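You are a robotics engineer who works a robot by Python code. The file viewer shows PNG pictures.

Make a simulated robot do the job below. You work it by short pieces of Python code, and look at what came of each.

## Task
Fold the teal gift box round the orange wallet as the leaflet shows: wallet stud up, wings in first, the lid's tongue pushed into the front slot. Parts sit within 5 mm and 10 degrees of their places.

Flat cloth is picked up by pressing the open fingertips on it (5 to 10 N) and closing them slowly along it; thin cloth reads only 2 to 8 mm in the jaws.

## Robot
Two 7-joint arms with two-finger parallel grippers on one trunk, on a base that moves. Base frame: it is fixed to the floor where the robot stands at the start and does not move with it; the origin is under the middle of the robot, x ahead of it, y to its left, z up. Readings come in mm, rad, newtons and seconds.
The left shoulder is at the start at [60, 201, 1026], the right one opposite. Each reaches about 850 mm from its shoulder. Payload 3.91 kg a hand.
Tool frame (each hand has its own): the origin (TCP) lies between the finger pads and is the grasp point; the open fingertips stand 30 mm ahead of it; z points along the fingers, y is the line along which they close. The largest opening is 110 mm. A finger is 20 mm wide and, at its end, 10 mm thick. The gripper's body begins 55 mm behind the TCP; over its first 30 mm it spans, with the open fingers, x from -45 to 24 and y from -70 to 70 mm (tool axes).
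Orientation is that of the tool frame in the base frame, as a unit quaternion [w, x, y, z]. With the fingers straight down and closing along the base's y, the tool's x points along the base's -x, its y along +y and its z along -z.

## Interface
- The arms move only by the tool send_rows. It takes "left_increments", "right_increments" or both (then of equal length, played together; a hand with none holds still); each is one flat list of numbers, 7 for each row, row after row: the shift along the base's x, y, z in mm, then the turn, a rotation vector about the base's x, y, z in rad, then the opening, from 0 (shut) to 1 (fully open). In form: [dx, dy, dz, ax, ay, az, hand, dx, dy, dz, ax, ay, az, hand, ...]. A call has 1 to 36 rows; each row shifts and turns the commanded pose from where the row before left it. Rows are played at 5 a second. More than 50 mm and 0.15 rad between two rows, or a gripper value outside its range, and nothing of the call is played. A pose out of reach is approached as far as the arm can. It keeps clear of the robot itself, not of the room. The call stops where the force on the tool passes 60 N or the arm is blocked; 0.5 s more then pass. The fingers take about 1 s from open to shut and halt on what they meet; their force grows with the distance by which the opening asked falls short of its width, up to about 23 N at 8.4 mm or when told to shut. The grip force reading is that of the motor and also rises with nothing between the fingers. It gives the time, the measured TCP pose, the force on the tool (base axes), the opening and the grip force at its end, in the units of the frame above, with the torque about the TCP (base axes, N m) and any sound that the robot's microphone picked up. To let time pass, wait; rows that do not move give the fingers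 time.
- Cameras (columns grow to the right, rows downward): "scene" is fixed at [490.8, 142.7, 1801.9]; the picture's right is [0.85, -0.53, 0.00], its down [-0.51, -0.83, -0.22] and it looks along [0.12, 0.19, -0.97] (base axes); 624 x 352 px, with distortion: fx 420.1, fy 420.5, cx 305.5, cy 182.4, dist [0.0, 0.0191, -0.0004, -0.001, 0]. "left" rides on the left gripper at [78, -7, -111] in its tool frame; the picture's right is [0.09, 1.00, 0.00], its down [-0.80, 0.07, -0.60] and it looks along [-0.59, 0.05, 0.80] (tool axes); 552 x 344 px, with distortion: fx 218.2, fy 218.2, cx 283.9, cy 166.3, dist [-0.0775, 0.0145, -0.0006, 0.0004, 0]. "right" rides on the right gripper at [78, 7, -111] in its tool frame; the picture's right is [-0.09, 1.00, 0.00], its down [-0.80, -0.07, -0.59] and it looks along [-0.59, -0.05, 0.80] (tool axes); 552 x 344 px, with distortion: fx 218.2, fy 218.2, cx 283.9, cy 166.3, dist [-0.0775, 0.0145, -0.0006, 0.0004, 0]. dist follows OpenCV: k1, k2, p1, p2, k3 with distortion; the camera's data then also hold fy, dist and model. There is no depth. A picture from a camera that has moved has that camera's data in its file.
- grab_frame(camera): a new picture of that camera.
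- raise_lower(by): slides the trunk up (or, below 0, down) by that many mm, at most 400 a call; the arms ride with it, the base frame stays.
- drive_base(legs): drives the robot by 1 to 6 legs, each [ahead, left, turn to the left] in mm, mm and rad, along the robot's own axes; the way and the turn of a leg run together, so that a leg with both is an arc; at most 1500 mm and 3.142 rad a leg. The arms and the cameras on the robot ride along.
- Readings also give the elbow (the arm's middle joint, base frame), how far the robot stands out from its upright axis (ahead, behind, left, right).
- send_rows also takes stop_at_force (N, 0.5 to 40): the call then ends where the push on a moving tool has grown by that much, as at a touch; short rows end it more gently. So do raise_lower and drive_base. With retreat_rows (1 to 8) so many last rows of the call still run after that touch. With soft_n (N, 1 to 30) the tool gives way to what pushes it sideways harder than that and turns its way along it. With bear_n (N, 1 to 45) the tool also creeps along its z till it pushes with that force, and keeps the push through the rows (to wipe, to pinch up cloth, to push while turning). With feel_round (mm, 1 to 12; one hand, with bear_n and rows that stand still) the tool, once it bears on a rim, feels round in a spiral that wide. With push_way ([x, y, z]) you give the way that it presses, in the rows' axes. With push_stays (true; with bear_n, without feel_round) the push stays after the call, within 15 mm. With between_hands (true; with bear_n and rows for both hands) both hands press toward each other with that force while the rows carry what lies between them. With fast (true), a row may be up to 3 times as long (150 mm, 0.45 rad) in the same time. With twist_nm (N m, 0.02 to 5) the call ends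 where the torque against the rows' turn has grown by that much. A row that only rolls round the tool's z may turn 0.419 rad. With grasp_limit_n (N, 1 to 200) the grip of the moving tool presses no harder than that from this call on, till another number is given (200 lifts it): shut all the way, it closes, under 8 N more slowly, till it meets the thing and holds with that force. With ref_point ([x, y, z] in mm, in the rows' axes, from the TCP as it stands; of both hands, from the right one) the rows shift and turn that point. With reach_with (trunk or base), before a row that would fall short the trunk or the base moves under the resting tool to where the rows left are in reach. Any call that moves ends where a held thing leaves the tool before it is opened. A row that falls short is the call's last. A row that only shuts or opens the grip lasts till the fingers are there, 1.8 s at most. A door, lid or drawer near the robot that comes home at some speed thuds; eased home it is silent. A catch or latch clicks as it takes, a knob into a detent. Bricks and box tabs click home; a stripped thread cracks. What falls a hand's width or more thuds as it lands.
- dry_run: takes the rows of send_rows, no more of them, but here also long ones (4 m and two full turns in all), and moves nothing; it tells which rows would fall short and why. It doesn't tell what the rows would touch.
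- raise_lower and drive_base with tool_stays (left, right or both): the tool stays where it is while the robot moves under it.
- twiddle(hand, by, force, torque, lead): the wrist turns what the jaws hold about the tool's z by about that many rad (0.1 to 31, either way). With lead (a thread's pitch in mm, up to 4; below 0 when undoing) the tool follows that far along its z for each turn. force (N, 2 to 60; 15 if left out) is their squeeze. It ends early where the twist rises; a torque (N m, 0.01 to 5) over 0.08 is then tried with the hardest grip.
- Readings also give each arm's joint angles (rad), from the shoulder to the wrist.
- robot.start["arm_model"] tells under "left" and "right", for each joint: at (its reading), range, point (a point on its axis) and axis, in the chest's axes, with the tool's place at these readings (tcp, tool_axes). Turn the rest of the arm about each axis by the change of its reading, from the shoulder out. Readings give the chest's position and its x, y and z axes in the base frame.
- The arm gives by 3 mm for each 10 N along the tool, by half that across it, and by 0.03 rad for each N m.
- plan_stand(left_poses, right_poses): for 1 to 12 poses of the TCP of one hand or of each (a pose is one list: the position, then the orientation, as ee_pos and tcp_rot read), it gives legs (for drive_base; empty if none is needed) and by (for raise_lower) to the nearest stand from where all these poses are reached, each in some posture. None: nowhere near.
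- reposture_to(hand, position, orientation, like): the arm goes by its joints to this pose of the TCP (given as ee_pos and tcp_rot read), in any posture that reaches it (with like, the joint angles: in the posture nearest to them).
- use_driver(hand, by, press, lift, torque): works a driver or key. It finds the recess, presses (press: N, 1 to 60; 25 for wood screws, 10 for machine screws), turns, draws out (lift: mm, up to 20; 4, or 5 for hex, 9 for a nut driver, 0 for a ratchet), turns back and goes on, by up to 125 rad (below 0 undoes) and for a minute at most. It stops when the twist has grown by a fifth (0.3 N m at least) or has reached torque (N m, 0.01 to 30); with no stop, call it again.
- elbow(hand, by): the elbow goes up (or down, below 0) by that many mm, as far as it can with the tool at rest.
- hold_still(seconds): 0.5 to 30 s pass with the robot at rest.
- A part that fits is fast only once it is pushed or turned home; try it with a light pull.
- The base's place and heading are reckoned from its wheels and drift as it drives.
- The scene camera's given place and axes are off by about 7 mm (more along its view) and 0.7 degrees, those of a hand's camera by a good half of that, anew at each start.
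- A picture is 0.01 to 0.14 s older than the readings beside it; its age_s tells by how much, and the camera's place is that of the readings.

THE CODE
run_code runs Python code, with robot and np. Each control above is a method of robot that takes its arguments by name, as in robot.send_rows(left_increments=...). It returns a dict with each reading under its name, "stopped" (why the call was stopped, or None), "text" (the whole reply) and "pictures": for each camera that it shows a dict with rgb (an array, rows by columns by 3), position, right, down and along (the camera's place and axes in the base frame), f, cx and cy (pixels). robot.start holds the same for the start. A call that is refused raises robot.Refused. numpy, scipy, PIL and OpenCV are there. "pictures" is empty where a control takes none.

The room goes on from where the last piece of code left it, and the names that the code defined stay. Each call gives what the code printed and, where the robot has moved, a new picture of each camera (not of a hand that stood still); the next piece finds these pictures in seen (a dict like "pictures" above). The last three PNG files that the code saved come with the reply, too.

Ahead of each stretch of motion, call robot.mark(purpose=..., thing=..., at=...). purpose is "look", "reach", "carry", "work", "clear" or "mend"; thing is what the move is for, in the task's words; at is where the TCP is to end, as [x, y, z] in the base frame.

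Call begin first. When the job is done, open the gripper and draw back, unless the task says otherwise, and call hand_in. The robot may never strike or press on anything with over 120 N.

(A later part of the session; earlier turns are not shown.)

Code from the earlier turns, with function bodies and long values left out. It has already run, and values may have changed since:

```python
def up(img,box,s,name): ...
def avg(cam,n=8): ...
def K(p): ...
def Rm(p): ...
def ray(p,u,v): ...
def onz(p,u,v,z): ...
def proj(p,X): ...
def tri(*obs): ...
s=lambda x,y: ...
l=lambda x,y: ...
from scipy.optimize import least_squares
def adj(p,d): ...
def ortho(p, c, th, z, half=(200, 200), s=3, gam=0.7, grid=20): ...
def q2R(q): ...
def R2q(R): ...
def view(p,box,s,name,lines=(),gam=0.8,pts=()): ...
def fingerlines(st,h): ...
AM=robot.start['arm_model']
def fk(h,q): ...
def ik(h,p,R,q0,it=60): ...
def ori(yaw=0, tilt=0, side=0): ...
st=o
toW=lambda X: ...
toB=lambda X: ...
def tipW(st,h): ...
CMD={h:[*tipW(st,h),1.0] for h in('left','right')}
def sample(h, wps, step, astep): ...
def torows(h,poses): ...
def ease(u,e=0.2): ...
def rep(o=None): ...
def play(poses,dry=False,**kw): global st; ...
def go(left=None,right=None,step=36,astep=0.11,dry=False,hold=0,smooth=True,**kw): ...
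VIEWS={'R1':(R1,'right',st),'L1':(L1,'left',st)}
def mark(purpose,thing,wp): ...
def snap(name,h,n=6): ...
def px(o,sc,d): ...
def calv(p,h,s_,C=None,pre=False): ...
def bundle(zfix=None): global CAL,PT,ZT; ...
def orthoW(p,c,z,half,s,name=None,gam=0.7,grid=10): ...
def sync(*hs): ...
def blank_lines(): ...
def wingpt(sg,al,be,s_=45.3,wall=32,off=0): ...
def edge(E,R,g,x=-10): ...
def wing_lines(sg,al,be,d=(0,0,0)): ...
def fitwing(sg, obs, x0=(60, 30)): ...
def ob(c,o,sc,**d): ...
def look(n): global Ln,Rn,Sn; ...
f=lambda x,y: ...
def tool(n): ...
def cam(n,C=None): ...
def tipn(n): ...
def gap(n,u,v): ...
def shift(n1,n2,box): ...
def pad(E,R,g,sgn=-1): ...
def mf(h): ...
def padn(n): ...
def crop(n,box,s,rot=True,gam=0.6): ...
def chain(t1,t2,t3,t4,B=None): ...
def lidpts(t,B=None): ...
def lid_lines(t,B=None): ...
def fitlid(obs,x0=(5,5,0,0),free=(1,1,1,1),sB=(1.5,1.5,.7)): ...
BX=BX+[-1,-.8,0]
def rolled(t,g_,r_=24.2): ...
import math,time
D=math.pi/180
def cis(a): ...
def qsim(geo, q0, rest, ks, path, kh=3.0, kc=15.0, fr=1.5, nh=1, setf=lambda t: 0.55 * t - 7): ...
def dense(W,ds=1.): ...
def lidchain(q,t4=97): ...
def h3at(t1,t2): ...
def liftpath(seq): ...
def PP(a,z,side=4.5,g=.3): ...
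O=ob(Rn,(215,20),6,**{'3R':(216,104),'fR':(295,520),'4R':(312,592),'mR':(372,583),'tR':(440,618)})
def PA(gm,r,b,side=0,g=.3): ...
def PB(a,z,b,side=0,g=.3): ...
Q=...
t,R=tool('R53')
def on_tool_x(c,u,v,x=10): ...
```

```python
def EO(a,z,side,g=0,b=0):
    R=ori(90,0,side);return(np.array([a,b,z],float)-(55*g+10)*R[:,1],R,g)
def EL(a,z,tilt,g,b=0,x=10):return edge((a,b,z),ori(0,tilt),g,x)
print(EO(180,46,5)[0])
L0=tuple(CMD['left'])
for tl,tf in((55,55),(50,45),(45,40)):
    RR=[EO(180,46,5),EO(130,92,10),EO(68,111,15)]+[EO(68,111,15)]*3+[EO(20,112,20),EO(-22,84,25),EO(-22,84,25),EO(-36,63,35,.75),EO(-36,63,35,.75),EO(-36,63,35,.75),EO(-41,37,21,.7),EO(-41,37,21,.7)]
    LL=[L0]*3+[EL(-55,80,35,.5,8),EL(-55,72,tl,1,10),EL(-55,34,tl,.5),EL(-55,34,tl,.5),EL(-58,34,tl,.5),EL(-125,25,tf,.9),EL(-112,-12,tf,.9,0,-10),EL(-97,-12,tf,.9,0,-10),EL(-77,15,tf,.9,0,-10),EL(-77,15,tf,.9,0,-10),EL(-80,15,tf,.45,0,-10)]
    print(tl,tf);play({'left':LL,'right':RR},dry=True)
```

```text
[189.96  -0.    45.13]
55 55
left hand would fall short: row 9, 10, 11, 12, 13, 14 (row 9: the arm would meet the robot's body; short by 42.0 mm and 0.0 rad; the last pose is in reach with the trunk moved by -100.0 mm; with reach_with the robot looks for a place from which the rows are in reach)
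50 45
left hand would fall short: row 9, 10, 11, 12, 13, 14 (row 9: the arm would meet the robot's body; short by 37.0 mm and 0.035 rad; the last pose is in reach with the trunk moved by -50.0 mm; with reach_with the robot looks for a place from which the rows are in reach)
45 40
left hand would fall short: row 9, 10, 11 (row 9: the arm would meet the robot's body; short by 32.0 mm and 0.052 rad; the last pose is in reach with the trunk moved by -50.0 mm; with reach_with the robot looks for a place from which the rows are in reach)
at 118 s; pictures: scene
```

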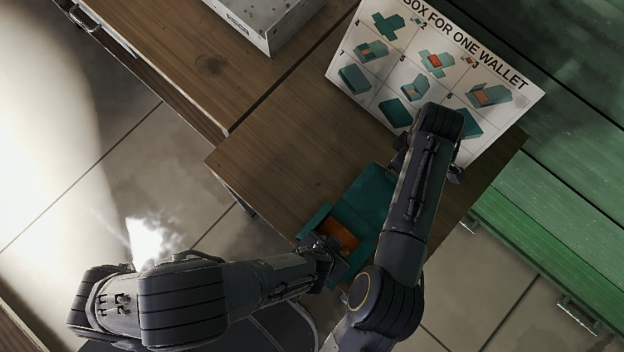

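```python
def onlid(t1,t2,s):
    h=lidchain((t1,t2,0));e=h[1]+s*cis(t1+t2);return e.real,e.imag
def oncorner(t1,t2,ov,side):
    e=lidchain((t1,t2,0))[2]-ov*cis(90-side);return e.real,e.imag,side
W2=[(179,46,5),oncorner(0,30,14,5),oncorner(4,36,14,7),oncorner(9,41,15,9),oncorner(16,44,17,12),oncorner(23,47,19,14),(*onlid(30,50,97),15),(*onlid(38,52,94),15)]
W3=[(*onlid(48,57,92),17),(*onlid(58,62,90),20),(*onlid(68,67,88),23),(*onlid(75,70,86),25),(*onlid(83,77,84),33),(*onlid(90,90,82),21)]
print(np.array(W2+W3).round(1))
for mu,k in[(.35,.55),(.75,.55),(.35,.3),(.75,.3)]:
    def geoB(q,u,d):
        h1,h2,h3,h4,tp=lidchain(q);e=complex(u[0],u[1])+d[0];up=cis(90-u[2]);s0=e+28*up;s1=s0+3.5*up*1j
        return[(h3,s0,e-.5*up,mu),(h4,s1+50*up,s1,mu),(e,h2,h3,mu),(s1,h3,h4,mu),(h3,s1,s0,mu),(h2,400+1.2j,1.2j,.4)],.074*(h2+h3).imag/2+.02*h2.imag/2+.016*(h3+h4).imag/2
    P_=dense(W2+W3,1.);res=qsim(geoB,[0,30,60],[0,35,60],[k]*3,P_,setf=lambda t:.58*t-6)
    print(mu,k)
    for u,(x,r,N,t) in list(zip(P_,res))[::18]:print('  ',u.round(0),'q',x[:3].round(0),'N',N.round(2),'ov',round(28-t[0],1),'s',round(t[2]))
```

```text
[[179.   46.    5. ]
 [174.   46.3   5. ]
 [161.6  65.5   7. ]
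 [146.1  82.1   9. ]
 [127.1  96.1  12. ]
 [106.1 106.9  14. ]
 [ 85.3 113.7  15. ]
 [ 65.8 116.1  15. ]
 [ 37.9 115.3  17. ]
 [ 12.  108.   20. ]
 [-10.5  94.9  23. ]
 [-22.6  83.4  25. ]
 [-35.8  63.7  33. ]
 [-43.   35.2  21. ]]
0.35 0.55
   [179.  46.   5.] q [-0. 28. 60.] N [0.   0.   0.   0.   0.   0.25] ov 10.2 s 115
   [167.  58.   6.] q [-0. 36. 61.] N [0.06 0.   0.   0.   0.   0.01] ov 13.4 s 109
   [152.  75.   8.] q [ 2. 44. 61.] N [0.15 0.   0.   0.   0.   0.  ] ov 12.7 s 108
   [135.  90.  11.] q [ 8. 49. 60.] N [0.13 0.   0.   0.   0.   0.  ] ov 14.1 s 105
   [118. 101.  13.] q [13. 52. 60.] N [0.12 0.   0.   0.   0.   0.  ] ov 15.6 s 103
   [100. 109.  14.] q [19. 54. 60.] N [0.11 0.   0.   0.   0.   0.  ] ov 17.4 s 101
   [ 82. 114.  15.] q [26. 56. 60.] N [0.   0.   0.14 0.   0.   0.  ] ov 19.2 s 99
   [ 65. 116.  15.] q [33. 59. 60.] N [0.   0.   0.14 0.   0.   0.  ] ov 20.7 s 96
   [ 47. 116.  16.] q [40. 61. 60.] N [0.   0.   0.15 0.   0.   0.  ] ov 20.9 s 94
   [ 29. 113.  18.] q [47. 64. 60.] N [0.   0.   0.16 0.   0.   0.  ] ov 19.4 s 93
   [ 11. 107.  20.] q [54. 67. 60.] N [0.   0.   0.17 0.   0.   0.  ] ov 16.3 s 92
   [-7. 97. 22.] q [63. 70. 60.] N [0.   0.   0.18 0.   0.   0.  ] ov 11.7 s 90
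   [-23.  82.  25.] q [70. 76. 60.] N [0.   0.   0.19 0.   0.   0.  ] ov 4.2 s 89
   [-35.  65.  33.] q [76. 84. 60.] N [0.   0.   0.21 0.   0.   0.  ] ov -6.4 s 88
   [-40.  47.  26.] q [79. 93. 60.] N [0.   0.   0.23 0.   0.   0.  ] ov -9.5 s 87
0.75 0.55
   [179.  46.   5.] q [-0. 28. 60.] N [0.   0.   0.   0.   0.   0.25] ov 10.2 s 115
   [167.  58.   6.] q [-0. 36. 62.] N [0.37 0.   0.   0.   0.   0.26] ov 13.2 s 109
   [152.  75.   8.] q [ 2. 45. 61.] N [0.15 0.   0.   0.   0.   0.  ] ov 12.6 s 108
   [135.  90.  11.] q [ 6. 51. 61.] N [0.18 0.   0.   0.   0.   0.  ] ov 13.1 s 106
   [118. 101.  13.] q [11. 55. 60.] N [0.15 0.   0.   0.   0.   0.  ] ov 14.6 s 104
   [100. 109.  14.] q [18. 56. 60.] N [0.12 0.   0.   0.   0.   0.  ] ov 16.5 s 102
   [ 82. 114.  15.] q [24. 58. 60.] N [0.   0.   0.15 0.   0.   0.  ] ov 18.2 s 100
   [ 65. 116.  15.] q [31. 61. 60.] N [0.   0.   0.16 0.   0.   0.  ] ov 19.5 s 98
   [ 47. 116.  16.] q [37. 64. 60.] N [0.   0.   0.16 0.   0.   0.  ] ov 19.7 s 96
   [ 29. 113.  18.] q [44. 68. 60.] N [0.   0.   0.18 0.   0.   0.  ] ov 18.1 s 95
   [ 11. 107.  20.] q [51. 70. 60.] N [0.   0.   0.19 0.   0.   0.  ] ov 15.1 s 94
   [-7. 97. 22.] q [58. 76. 60.] N [0.   0.   0.19 0.   0.   0.  ] ov 10.4 s 93
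   [-23.  82.  25.] q [64. 82. 60.] N [0.  0.  0.2 0.  0.  0. ] ov 3.6 s 92
   [-35.  65.  33.] q [69. 90. 60.] N [0.   0.   0.21 0.   0.   0.  ] ov -5.6 s 92
   [-40.  47.  26.] q [ 71. 100.  60.] N [0.   0.   0.24 0.   0.   0.  ] ov -8.0 s 91
0.35 0.3
   [179.  46.   5.] q [-0. 28. 60.] N [0.   0.   0.   0.02 0.   0.19] ov 10.2 s 115
   [167.  58.   6.] q [-0. 36. 64.] N [0.06 0.   0.   0.   0.   0.02] ov 13.4 s 109
   [152.  75.   8.] q [ 1. 46. 62.] N [0.1 0.  0.  0.  0.  0. ] ov 12.1 s 108
   [135.  90.  11.] q [ 5. 52. 62.] N [0.1 0.  0.  0.  0.  0. ] ov 12.8 s 106
   [118. 101.  13.] q [10. 56. 61.] N [0.09 0.   0.   0.   0.   0.  ] ov 14.2 s 104
   [100. 109.  14.] q [16. 58. 61.] N [0.08 0.   0.   0.   0.   0.  ] ov 15.7 s 102
   [ 82. 114.  15.] q [23. 60. 61.] N [0.   0.   0.09 0.   0.   0.  ] ov 17.5 s 100
   [ 65. 116.  15.] q [30. 63. 61.] N [0.   0.   0.09 0.   0.   0.  ] ov 18.9 s 98
   [ 47. 116.  16.] q [36. 65. 61.] N [0.   0.   0.09 0.   0.   0.  ] ov 19.3 s 96
   [ 29. 113.  18.] q [44. 68. 61.] N [0.   0.   0.09 0.   0.   0.  ] ov 18.0 s 95
   [ 11. 107.  20.] q [52. 70. 61.] N [0.   0.   0.09 0.   0.   0.  ] ov 15.1 s 94
   [-7. 97. 22.] q [59. 74. 61.] N [0.   0.   0.09 0.   0.   0.  ] ov 10.8 s 92
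   [-23.  82.  25.] q [66. 80. 61.] N [0.   0.   0.09 0.   0.   0.  ] ov 3.8 s 91
   [-35.  65.  33.] q [73. 87. 61.] N [0.   0.   0.09 0.   0.   0.  ] ov -6.1 s 90
   [-40.  47.  26.] q [78. 94. 61.] N [0.  0.  0.1 0.  0.  0. ] ov -9.3 s 87
0.75 0.3
   [179.  46.   5.] q [-0. 28. 60.] N [0.   0.   0.   0.02 0.   0.2 ] ov 10.2 s 115
   [167.  58.   6.] q [-0. 36. 64.] N [0.33 0.   0.   0.   0.   0.24] ov 13.2 s 109
   [152.  75.   8.] q [ 1. 46. 63.] N [0.09 0.   0.   0.   0.   0.  ] ov 12.2 s 108
   [135.  90.  11.] q [ 4. 53. 62.] N [0.11 0.   0.   0.   0.   0.  ] ov 12.4 s 107
   [118. 101.  13.] q [ 8. 58. 61.] N [0.11 0.   0.   0.   0.   0.  ] ov 13.1 s 105
   [100. 109.  14.] q [14. 61. 61.] N [0.09 0.   0.   0.   0.   0.  ] ov 14.4 s 104
   [ 82. 114.  15.] q [20. 63. 61.] N [0.  0.  0.1 0.  0.  0. ] ov 16.0 s 102
   [ 65. 116.  15.] q [27. 66. 61.] N [0.  0.  0.1 0.  0.  0. ] ov 17.3 s 100
   [ 47. 116.  16.] q [33. 69. 61.] N [0.  0.  0.1 0.  0.  0. ] ov 17.6 s 98
   [ 29. 113.  18.] q [40. 72. 61.] N [0.  0.  0.1 0.  0.  0. ] ov 16.4 s 97
   [ 11. 107.  20.] q [47. 75. 61.] N [0.  0.  0.1 0.  0.  0. ] ov 13.5 s 96
   [-7. 97. 22.] q [53. 81. 61.] N [0.   0.   0.09 0.   0.   0.  ] ov 9.1 s 95
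   [-23.  82.  25.] q [60. 87. 61.] N [0.   0.   0.09 0.   0.   0.  ] ov 3.1 s 95
   [-35.  65.  33.] q [65. 94. 61.] N [0.  0.  0.1 0.  0.  0. ] ov -5.1 s 94
   [-40.  47.  26.] q [ 68. 103.  61.] N [0.   0.   0.11 0.   0.   0.  ] ov -7.4 s 93
at 118 s; pictures: none, as the robot has not moved
```

```python
Q=[EO(183.5,85,5),EO(182.5,66,5),EO(181,52,5),EO(178,47,5),EO(174.5,48,5),EO(169,57,6),EO(161,68,7),EO(150,80,8.5),EO(137,91,10.5),EO(122,101,12.5),EO(106,109,14),EO(89,115,15),EO(73,118.5,15.5),EO(60,120,16),EO(54,120,16)]
mark('work','raise the lid',Q[-1])
play({'right':Q},dry=True)
o=play({'right':Q})
look(54)
view(Rn,(150,0,552,260),2.8,'r.png',lines=lid_lines((40,58,60,97),BX+[.3,0,-.24]));print(tipn('R54'))
view(Sn,(270,130,450,290),6,'s.png',lines=lid_lines((40,58,60,97),BX+[.3,0,-.24]))
```

```text
every row is in reach
t 121.2 stopped: None | trunk 1026.6
  left tip [-34.27   3.71  22.87] d [ 0.93 -1.89  5.27] dR [-0.16  0.24 -0.19] F [-2.13  1.26 11.9 ] M [ 0.1   0.05 -0.05] w 43.6 0.1
  right tip [ 61.87   0.9  117.58] d [-1.74  0.9   0.34] dR [ 0.1  -0.58 -0.02] F [-0.21 -0.36  0.6 ] M [ 0.03  0.01 -0.01] w 0.0 18.2
  > right joints allow a turn about the tool's z of: [3.84, -2.269]
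(array([ 61.63,   0.71, 117.62]), array([[-0.  , -0.96, -0.27],
       [-1.  , -0.  ,  0.  ],
       [-0.  ,  0.27, -0.96]]))
at 121 s; pictures: scene, right, r.png, s.png
```

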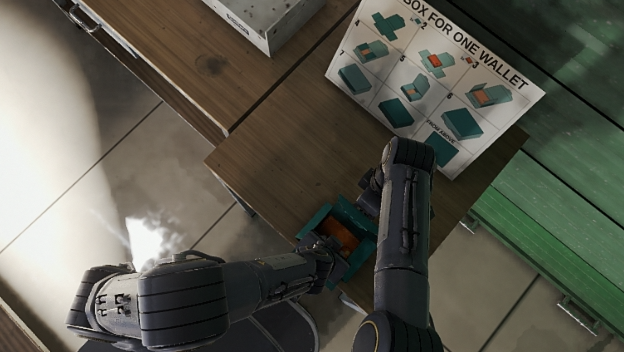

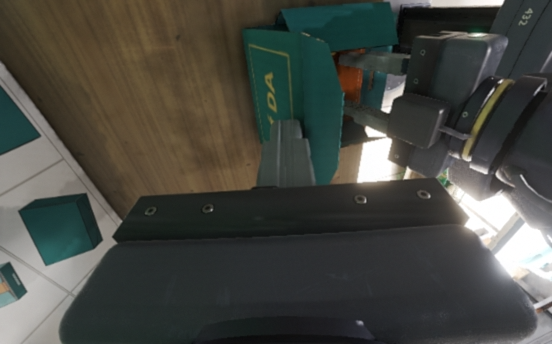

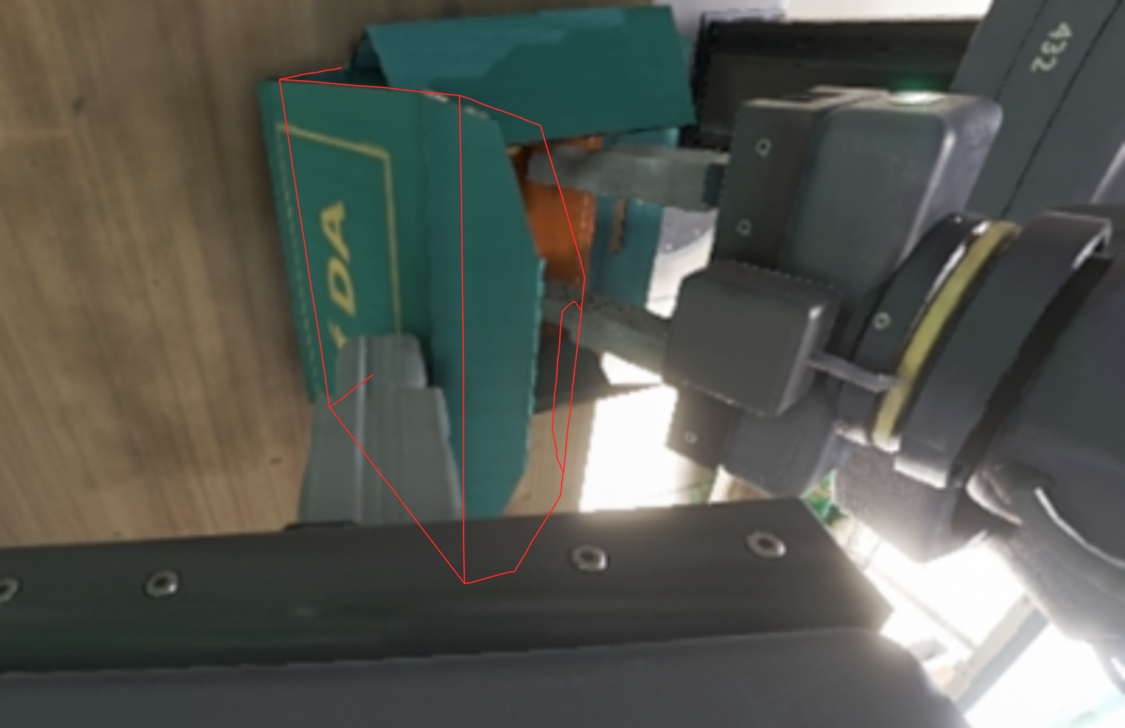

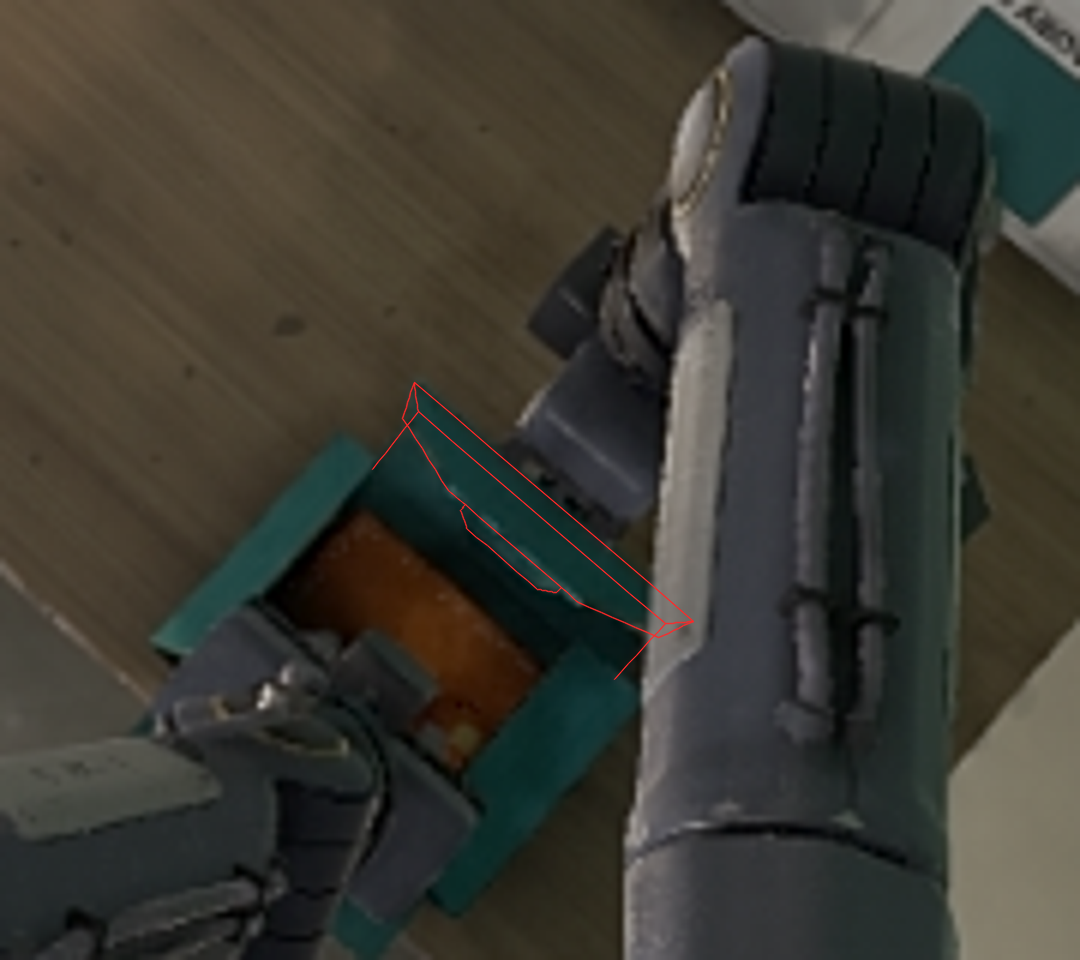

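```python
O=ob(Rn,(150,0),2.8,**{'2R':(260,81),'3R':(425,92),'sR':(497,122),'fR':(543,260),'2L':(309,401)})+ob(Sn,(270,130),6,**{'3L':(417,388),'fL':(453,492),'fR':(580,601)})
x=fitlid(O,(25,70,60,97))
view(Rn,(150,0,552,260),2.8,'r.png',lines=lid_lines(x[:4],BX+x[4:]))
view(Ln,(0,0,552,344),2,'l.png',lines=wing_lines(1,60,57,BX*[1,1,0])+wing_lines(-1,69,69,BX*[1,1,0]))
```

```text
angles [18.27 81.3  61.04 97.  ] +- [ 2.18  2.33  3.11 60.  ] dB [0.09 0.12 0.  ] rms 0.6075387644843955
[[ 38.29   0.12   1.4 ]
 [ 70.58   0.12  12.06]
 [ 50.97   0.12 128.42]
 [ 27.49   0.12 136.69]
 [ 24.57   0.12 123.4 ]]
at 121 s; pictures: r.png, l.png
```

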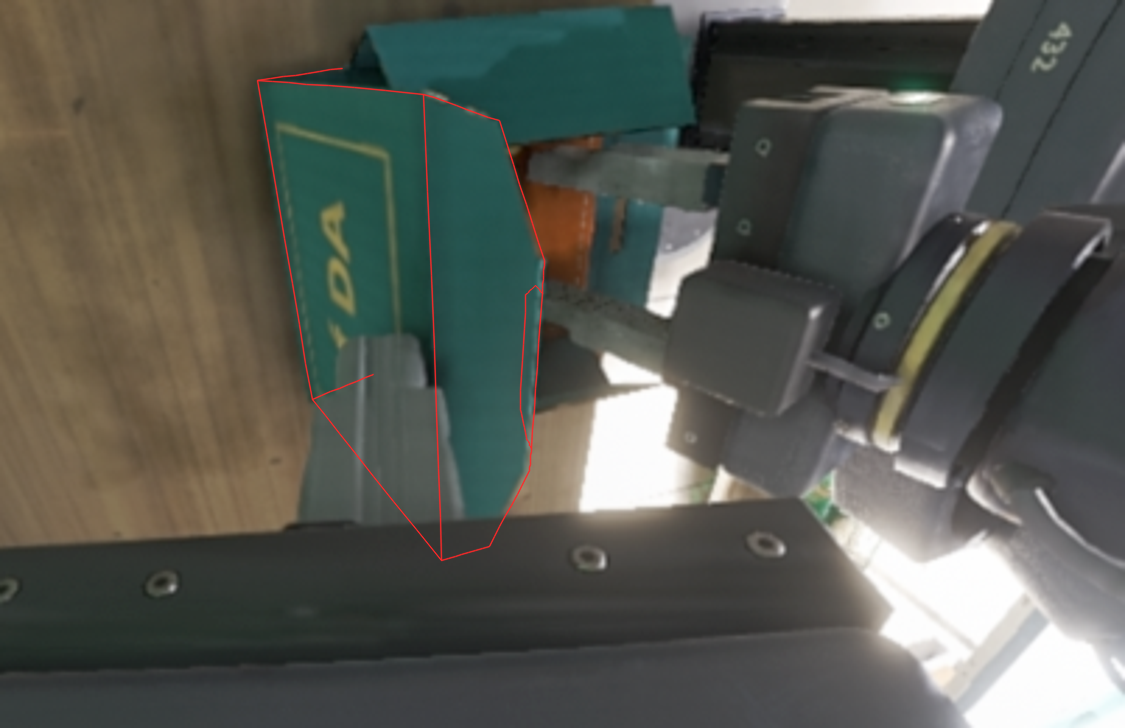

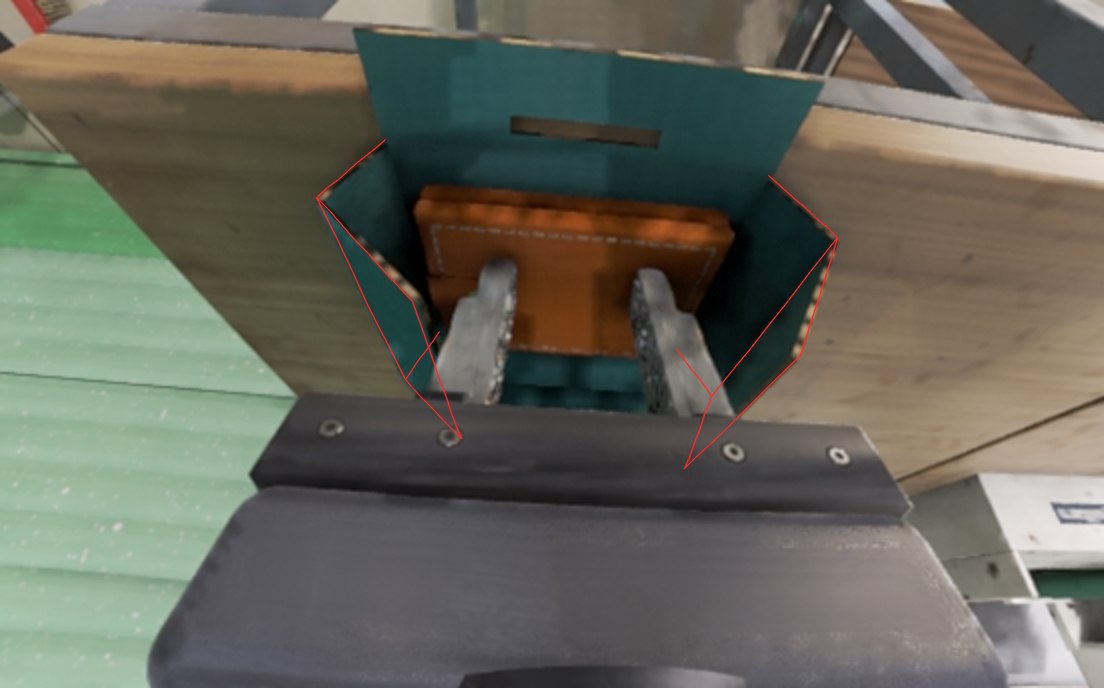

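```python
Q=[EO(55.5,116,17),EO(59,103,19.5),EO(63,86,22.5),EO(67,68,25.5),EO(70.5,52,28),EO(72.5,41,29.5),EO(73,37,30),EO(71.5,41,30),EO(68.5,47,30),EO(64.5,53,30),EO(60,58,30),EO(55.5,62,30),EO(52,64.5,30)]
mark('work','raise the back wall',Q[-1])
play({'right':Q},dry=True)
r_=robot.dry_run(right_increments=torows('right',Q))['text']
if 'every row' in r_:
    o=play({'right':Q})
    look(55)
    view(Rn,(150,0,552,260),2.8,'r.png',lines=lid_lines((50,58,60,97),BX+[.3,0,-.24]));print(tipn('R55'))
    view(Sn,(270,130,450,290),6,'s.png',lines=lid_lines((50,58,60,97),BX+[.3,0,-.24]))
```

```text
every row is in reach
t 124.2 stopped: None | trunk 1026.6
  left tip [-34.27   3.71  22.87] d [ 0.93 -1.89  5.27] dR [-0.16  0.24 -0.19] F [-2.19  0.34 12.9 ] M [ 0.09  0.02 -0.04] w 43.6 0.1
  right tip [60.13  0.15 59.03] d [-0.53  0.15 -0.47] dR [ 0.01 -0.36  0.07] F [ 0.48 -0.14 -0.2 ] M [-0.01 -0.02 -0.02] w 0.0 18.3
  > right joints allow a turn about the tool's z of: [4.014, -2.094]
(array([60.14, -0.03, 58.46]), array([[ 0.  , -0.87, -0.49],
       [-1.  , -0.  , -0.  ],
       [ 0.  ,  0.49, -0.87]]))
at 124 s; pictures: scene, right, r.png, s.png
```

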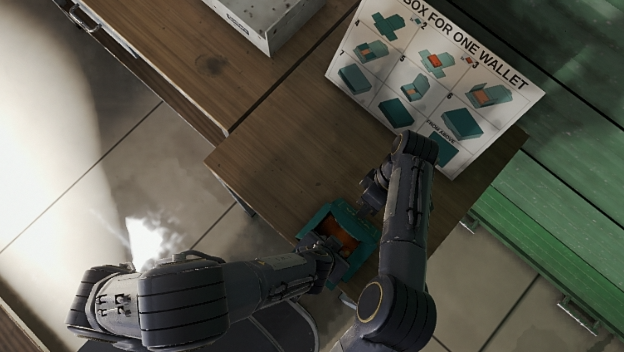

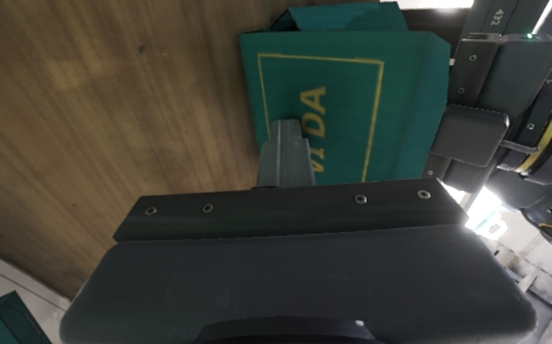

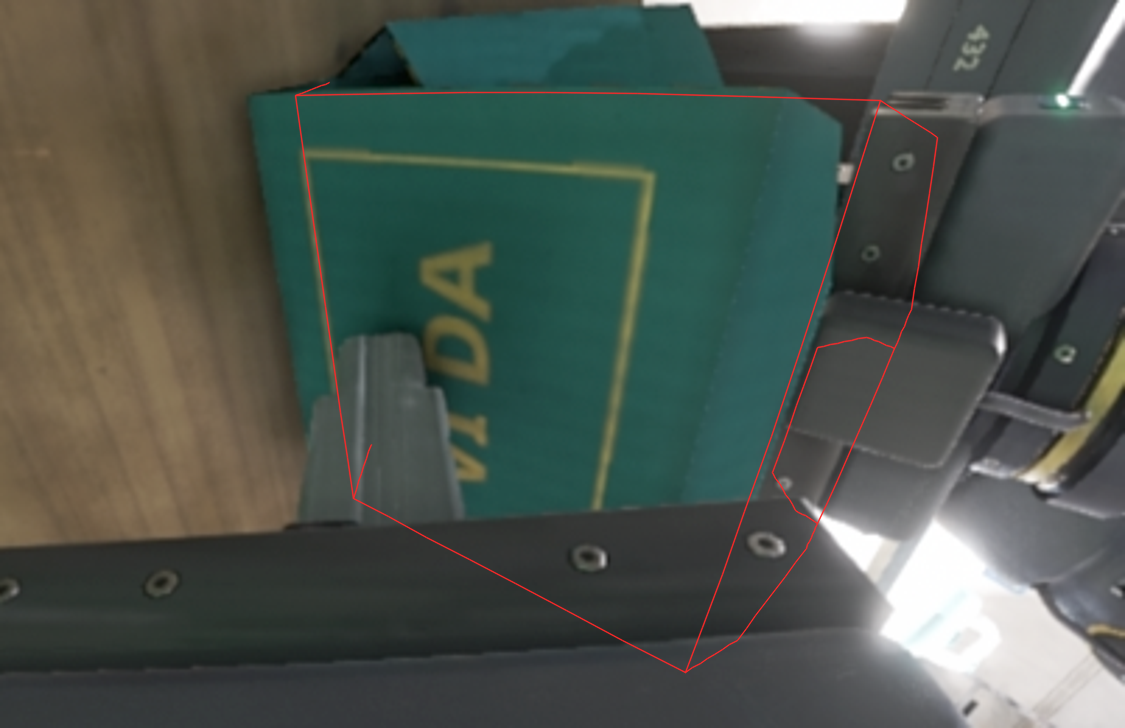

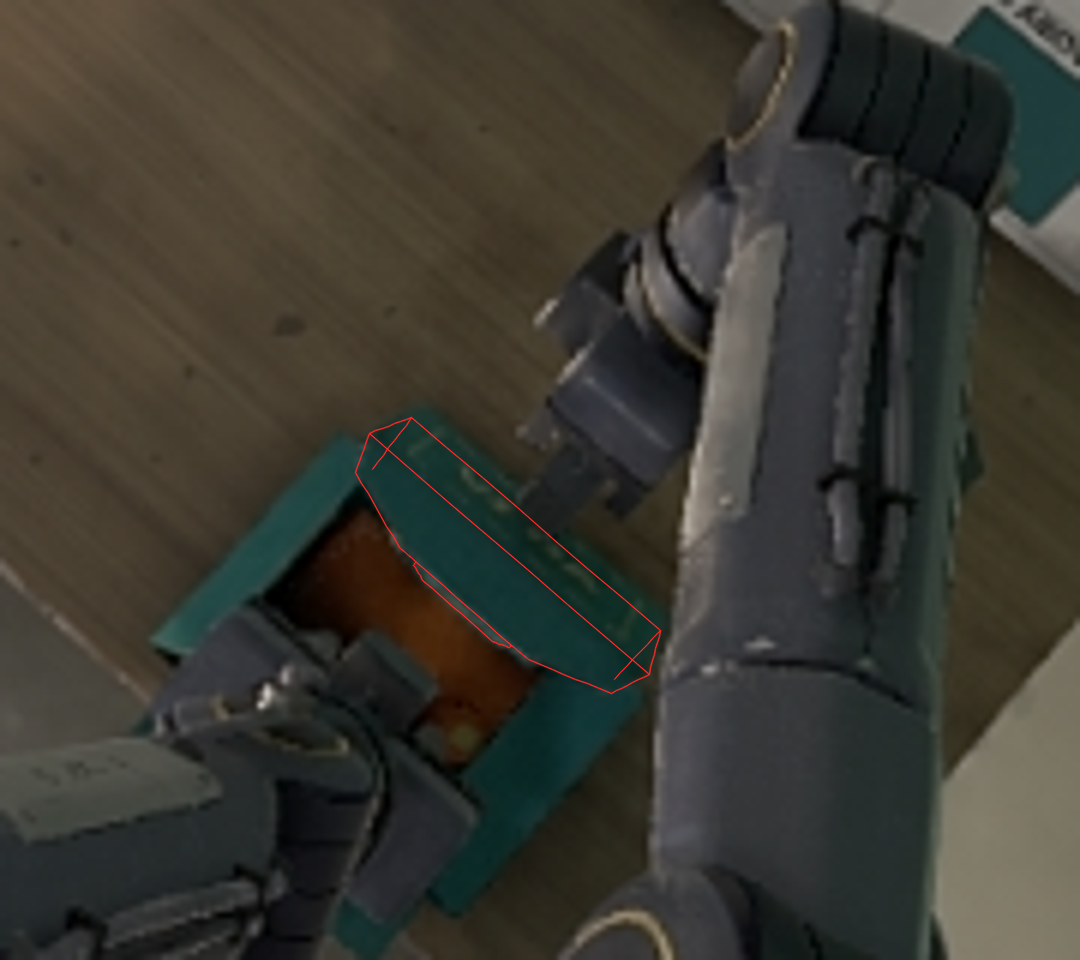

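```python
O=ob(Rn,(150,0),2.8,**{'2R':(249,95),'3R':(789,89),'sR':(840,124),'fR':(833,288)})+ob(Sn,(270,130),6,**{'2L':(423,404),'fL':(400,545),'fR':(527,660)})
x=fitlid(O,(25,70,60,97))
view(Rn,(150,0,552,260),2.8,'r.png',lines=lid_lines(x[:4],BX+x[4:]))
```

```text
angles [28.58 82.37 60.83 97.  ] +- [ 1.39  1.45  0.98 60.  ] dB [ 0.75 -0.78  0.09] rms 0.5075514506732908
[[ 38.95  -0.78   1.49]
 [ 68.81  -0.78  17.75]
 [ 26.62  -0.78 127.95]
 [  1.98  -0.78 131.51]
 [  1.69  -0.78 117.91]]
at 124 s; pictures: r.png
```

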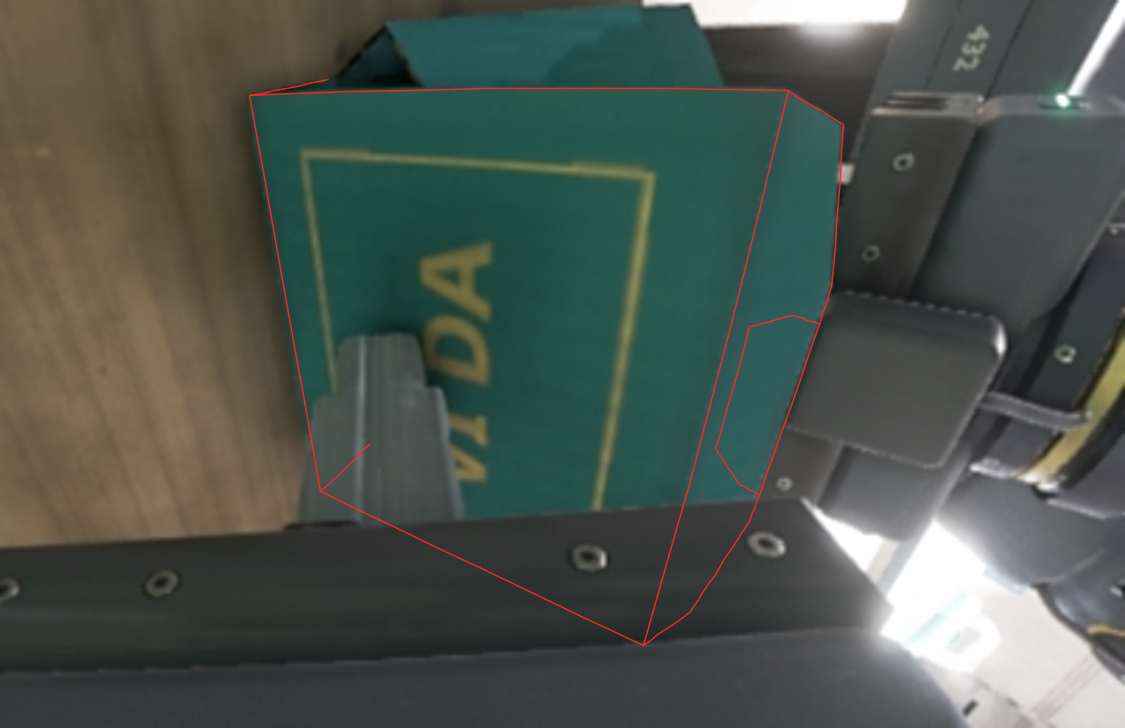

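```python
c=cam('R54');s_=VIEWS['R54'][2];tl=np.array(s_['left_ee_pos']);Rl=q2R(s_['left_tcp_rot'])
def boxl(t,R,x0,x1,y,z0,z1):
    P_=lambda x,yy,z:t+R@np.array([x,yy,30-z])
    return[[P_(x,-y,z0),P_(x,y,z0),P_(x,y,z1),P_(x,-y,z1),P_(x,-y,z0)] for x in(x0,x1)]+[[P_(x0,yy,z),P_(x1,yy,z)] for yy in(-y,y) for z in(z0,z1)]
view(c,(330,10,552,220),4.5,'r.png',lines=boxl(tl,Rl,-20,20,55,85,100)+boxl(tl,Rl,-10,10,31.8,0,28),gam=.6)
view(c,(330,10,552,220),4.5,'r2.png',gam=.6)
t,R=tool('R55')
view(Rn,(0,100,552,344),2,'r3.png',lines=boxl(t,R,-20,20,55,85,100),gam=.6)
```

```text
at 124 s; pictures: r.png, r2.png, r3.png
```

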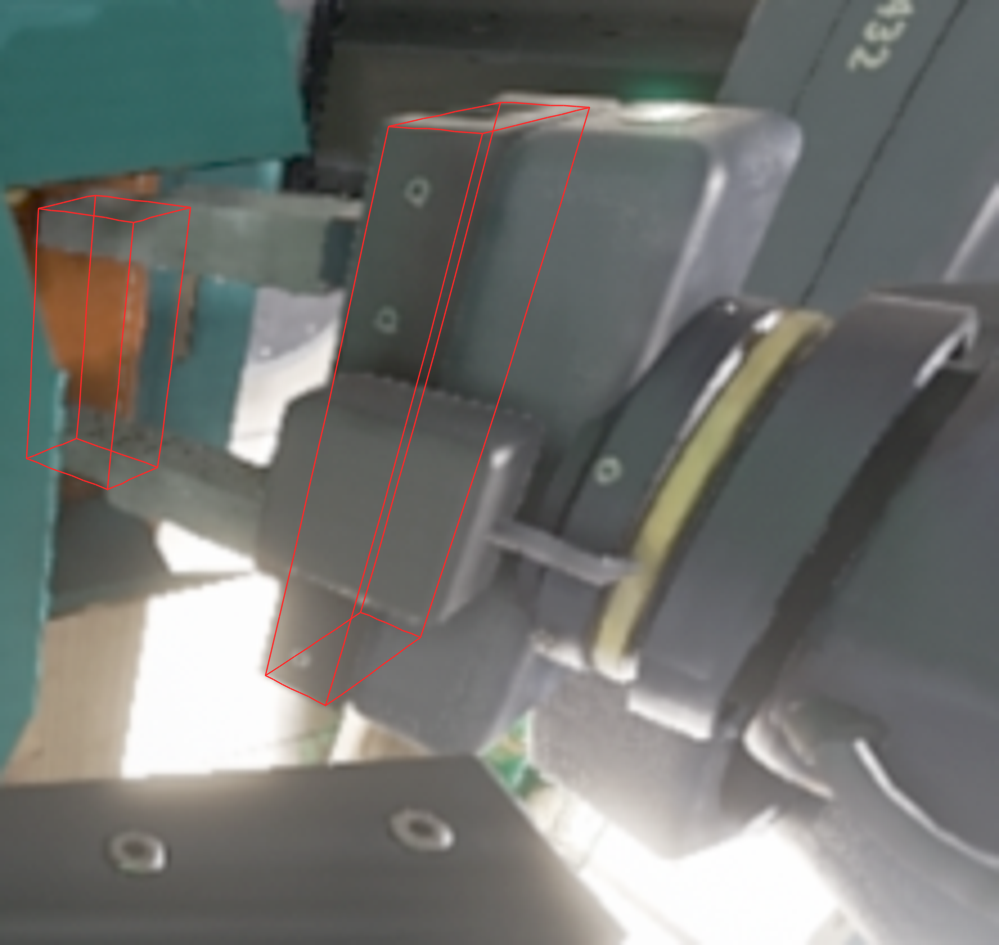

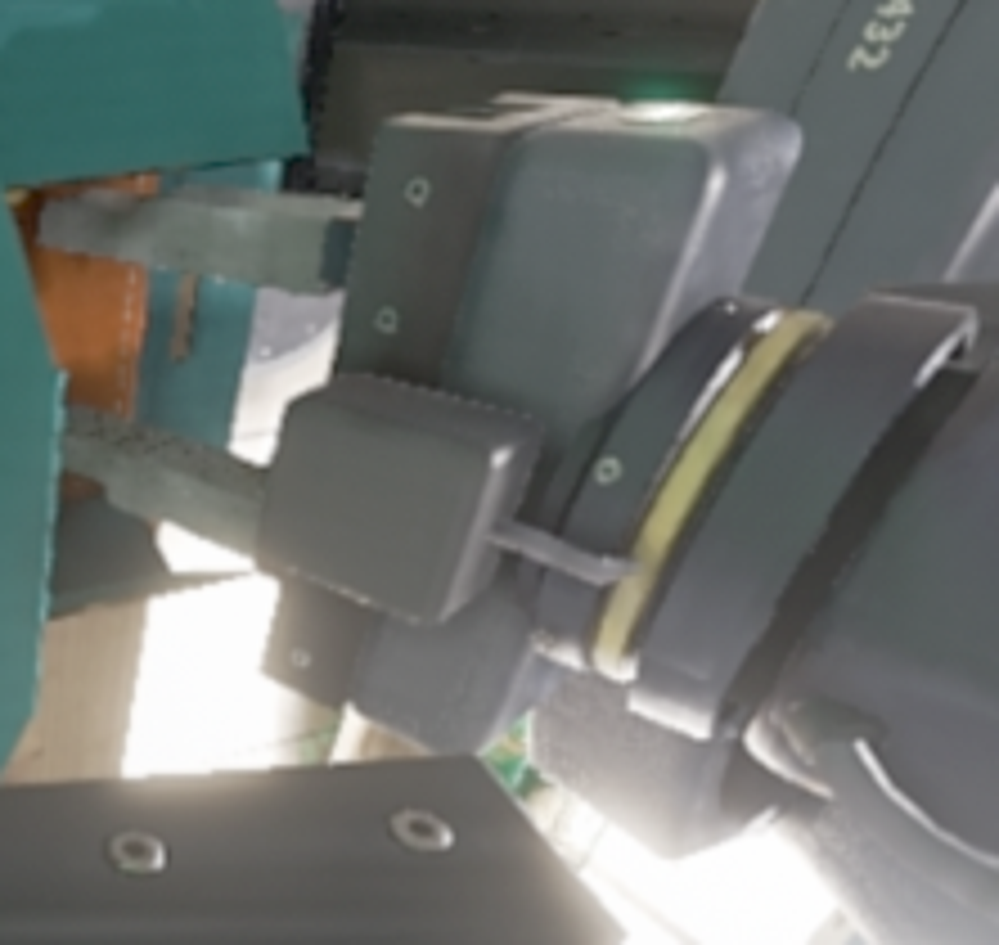

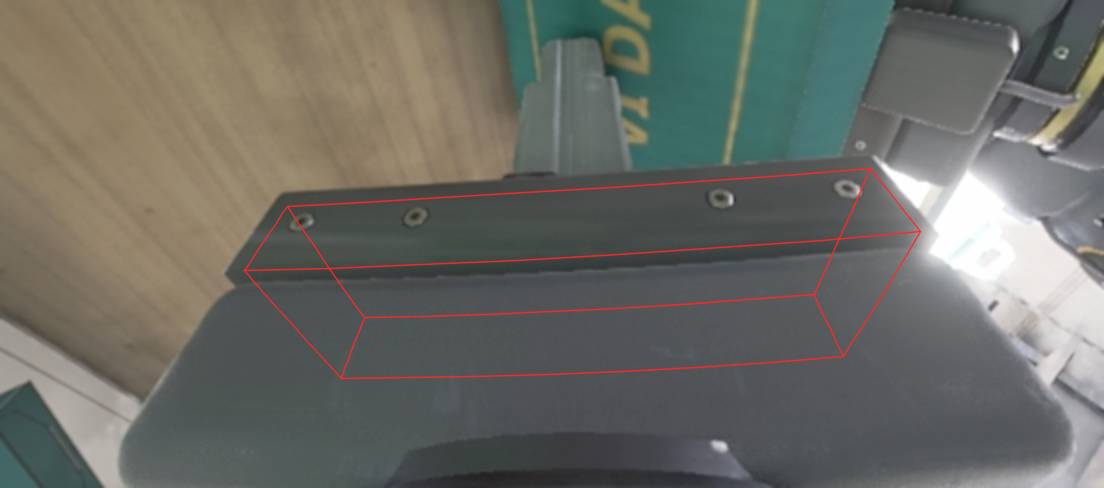

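```python
Q=[EO(54,60,29),EO(58.5,50,26),EO(63.5,38,22),EO(68,27,19),EO(72.5,18,17),EO(75,11.5,15.5),EO(74.5,7.2,15)]
mark('reach',"the back wall's top edge",Q[-1])
r_=robot.dry_run(right_increments=torows('right',Q))['text'];print(r_)
if 'every row' in r_:
    o=play({'right':Q})
    look(56)
    view(Rn,(150,0,552,260),2.8,'r.png',lines=lid_lines((20,82,60,97),BX+[.5,-.5,0]));print(tipn('R56'))
```

```text
every row is in reach
t 125.9 stopped: None | trunk 1026.6
  left tip [-34.27   3.71  22.87] d [ 0.93 -1.89  5.27] dR [-0.16  0.24 -0.19] F [ 0.4  0.3 12. ] M [ 0.09  0.02 -0.04] w 43.6 0.0
  right tip [83.5   1.63  3.79] d [-0.66  1.63 -0.82] dR [ 0.02 -0.22  0.06] F [-0.07 -0.6   0.7 ] M [0.   0.04 0.  ] w 0.0 18.3
  > right joints allow a turn about the tool's z of: [3.142, -2.094]
(array([83.08,  1.19,  4.13]), array([[ 0.  , -0.97, -0.26],
       [-1.  , -0.  ,  0.  ],
       [-0.  ,  0.26, -0.97]]))
at 126 s; pictures: scene, right, r.png
```

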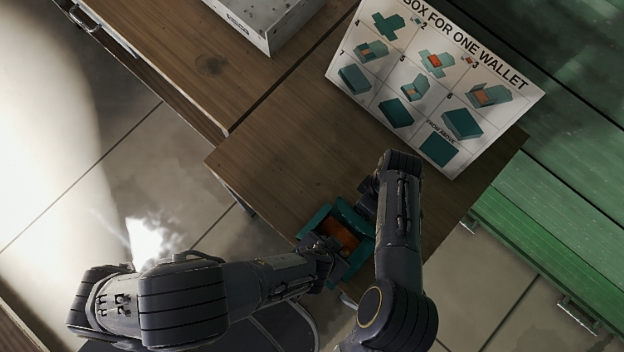

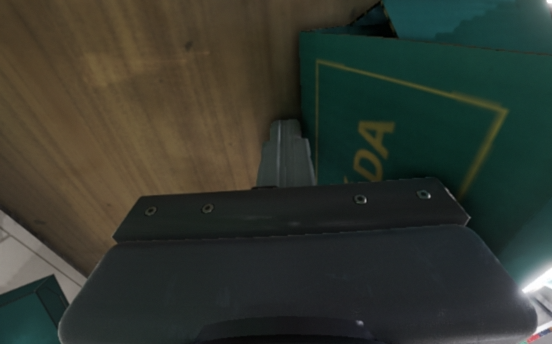

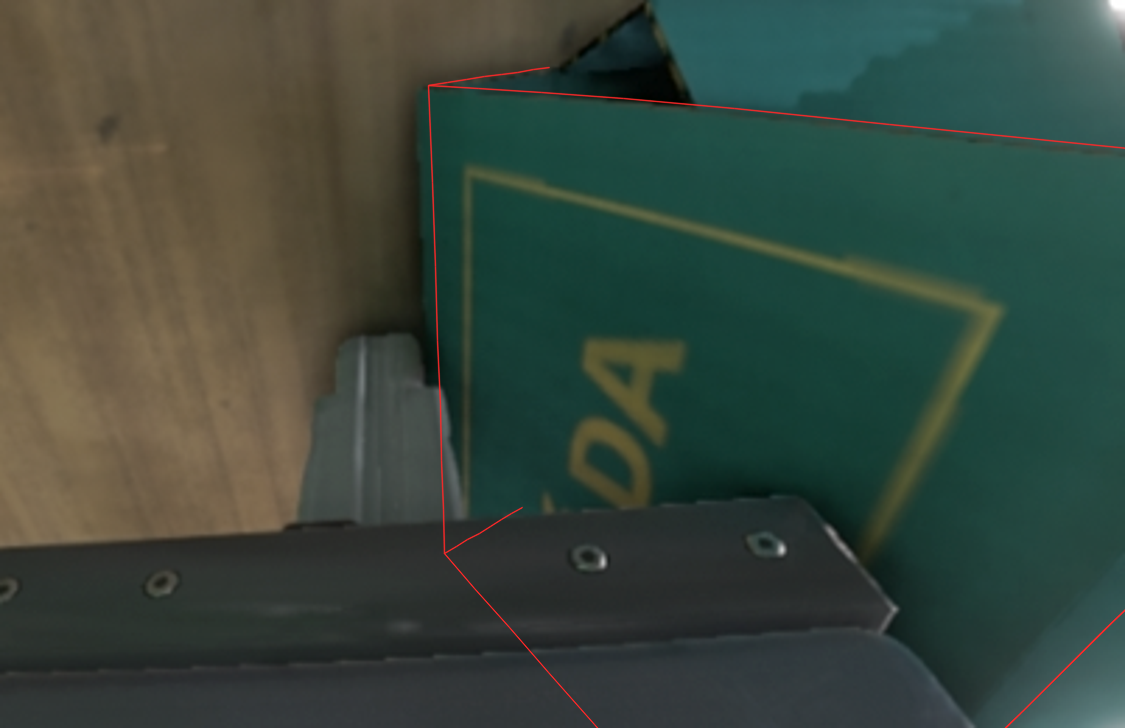

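```python
view(Rn,(270,0,370,150),7,'r.png',lines=lid_lines((20,82,60,97),BX+[.5,-.5,0]),gam=.5)
view(Rn,(270,0,370,150),7,'r2.png',gam=.5)
for t1 in(8,12,16,20,24):
    d=lidpts((t1,102-t1,60,97),BX+[.5,-.5,0]);print(t1,d['2R'],((proj(Rn,toB(d['2R']+[.75,0,0]))[0]+.5-[270,0])*7).round(),((proj(Rn,toB(d['1R']))[0]+.5-[270,0])*7).round())
# frame corners on the lid as a second measure
c5=cam('R55')
def lp(t1,t2,s,b):h=chain(t1,t2,0,0,BX+[.75,-.78,.09]);return h[1]+(h[2]-h[1])*s/118+[0,b,0]
FC={}
for k,(u,v) in px((150,0),2.8,dict(a=(305,153),b=(650,175),A=(421,286))).items():
    FC[k]=least_squares(lambda p:proj(c5,toB(lp(28.58,82.37,*p)))[0]-[u,v],[50,-40]).x
print(FC)
ob6=px((150,0),2.8,dict(a=(469,170),b=(994,311),A=(585,390)))
r_=least_squares(lambda t:np.concatenate([proj(Rn,toB(lp(*t,*FC[k])))[0]-ob6[k] for k in 'ab']),[20,80]);print(r_.x,r_.fun)
```

```text
8 [ 72.37 -64.     6.13] [174. 210.] [531. 168.]
12 [ 71.96 -64.     8.47] [188. 211.] [531. 168.]
16 [ 71.38 -64.    10.77] [204. 212.] [531. 168.]
20 [ 70.65 -64.    13.03] [222. 212.] [531. 168.]
24 [ 69.76 -64.    15.23] [242. 213.] [531. 168.]
{'a': array([ 17.08, -50.43]), 'b': array([ 99.99, -50.23]), 'A': array([ 50.25, -22.03])}
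[18.43 82.36] [ 1.32 -1.7  -0.25 -0.07]
at 126 s; pictures: r.png, r2.png
```

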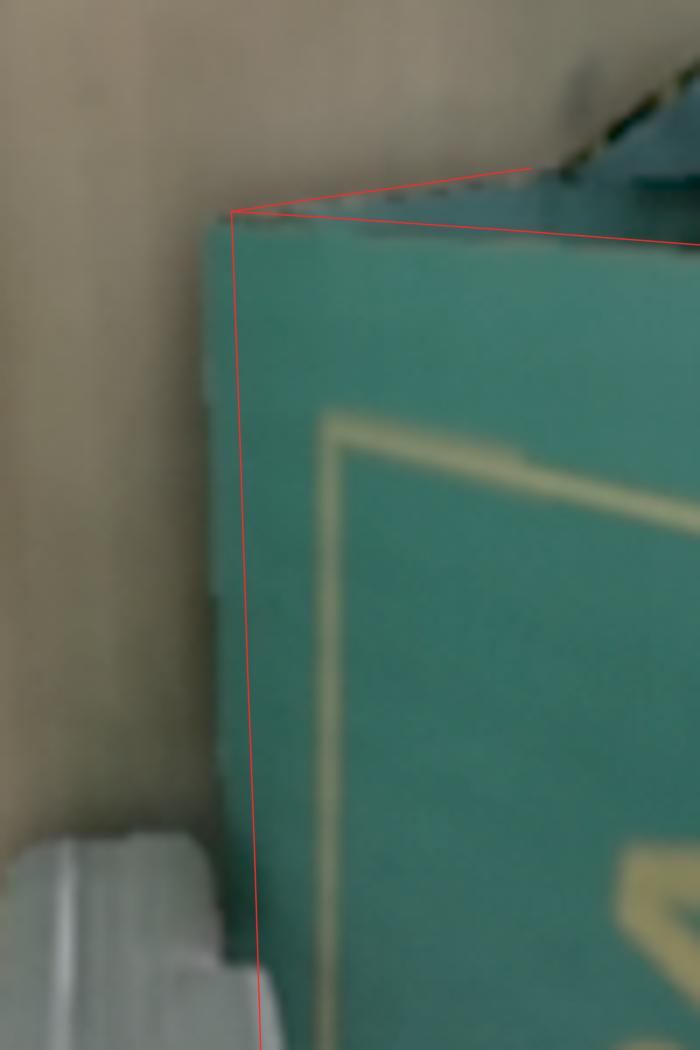

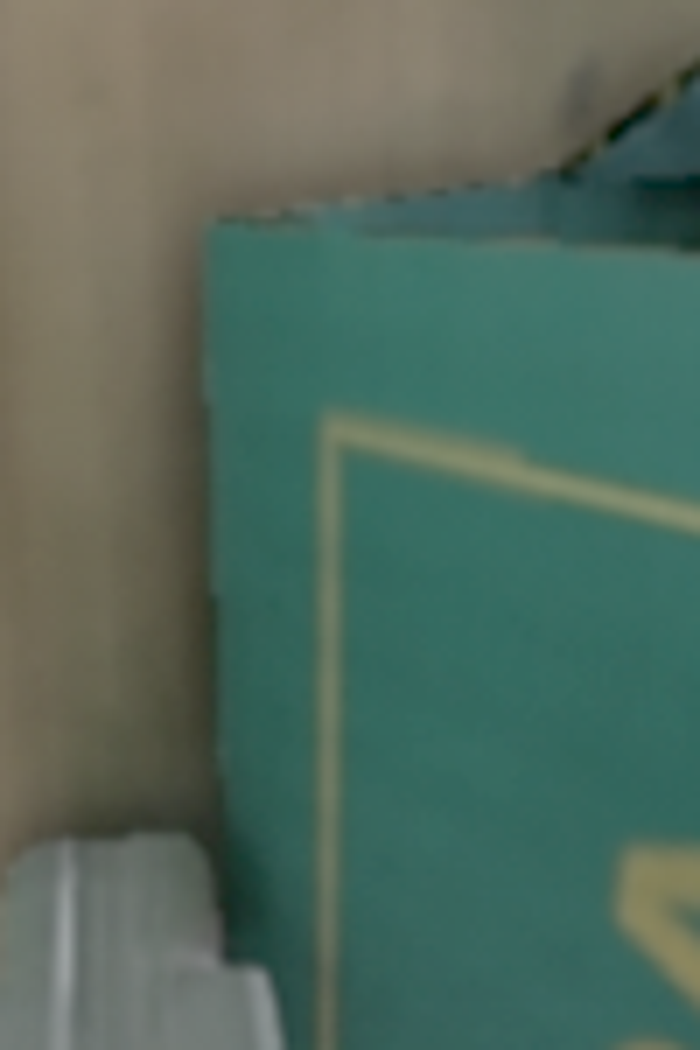

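```python
def onH2(t1,ov,side,pre=0):
    e=39+1.4j+(34.4-.7j)*cis(t1)-ov*cis(90-side);return EO(e.real+.8-pre,e.imag+.5,side)
Q=[EO(72.6,6.6,15),onH2(18,5.5,15,.7),onH2(21,5.6,15.5,1),onH2(27,6,17,1),onH2(35,6.5,19,.8),onH2(45,7,21,.5),onH2(55,7,22,.4),onH2(63,7,22,.4),onH2(66,7,22,.4)]
mark('work','raise the back wall',Q[-1])
o=play({'right':Q+[Q[-1]]*2})
look(57)
view(Rn,(150,0,552,260),2.8,'r.png',lines=lid_lines((66,44,60,97),BX+[.5,0,0]));print(tipn('R57'),mf('right'))
view(Sn,(270,130,450,290),6,'s.png',lines=lid_lines((66,44,60,97),BX+[.5,0,0]))
```

```text
t 128.4 stopped: None | trunk 1026.6
  left tip [-34.27   3.7   22.87] d [ 0.93 -1.9   5.27] dR [-0.14  0.24 -0.3 ] F [-1.14  0.02 11.5 ] M [ 0.13  0.01 -0.02] w 43.6 0.0
  right tip [61.71  0.68 23.16] d [1.03 0.68 0.36] dR [ 0.18 -0.11 -0.14] F [ 2.16 -0.12  0.  ] M [ 0.02 -0.04 -0.02] w 0.0 18.1
  > left_mean force: [-1.55, -0.03, 12.01]
  > right_mean force: [0.92, 1.11, -0.35]
  > right joints allow a turn about the tool's z of: [3.316, -2.094]
(array([61.36,  0.87, 22.94]), array([[-0.  , -0.93, -0.37],
       [-1.  ,  0.  ,  0.  ],
       [-0.  ,  0.37, -0.93]])) [ 1.2   0.8  -0.35]
at 128 s; pictures: scene, right, r.png, s.png
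```

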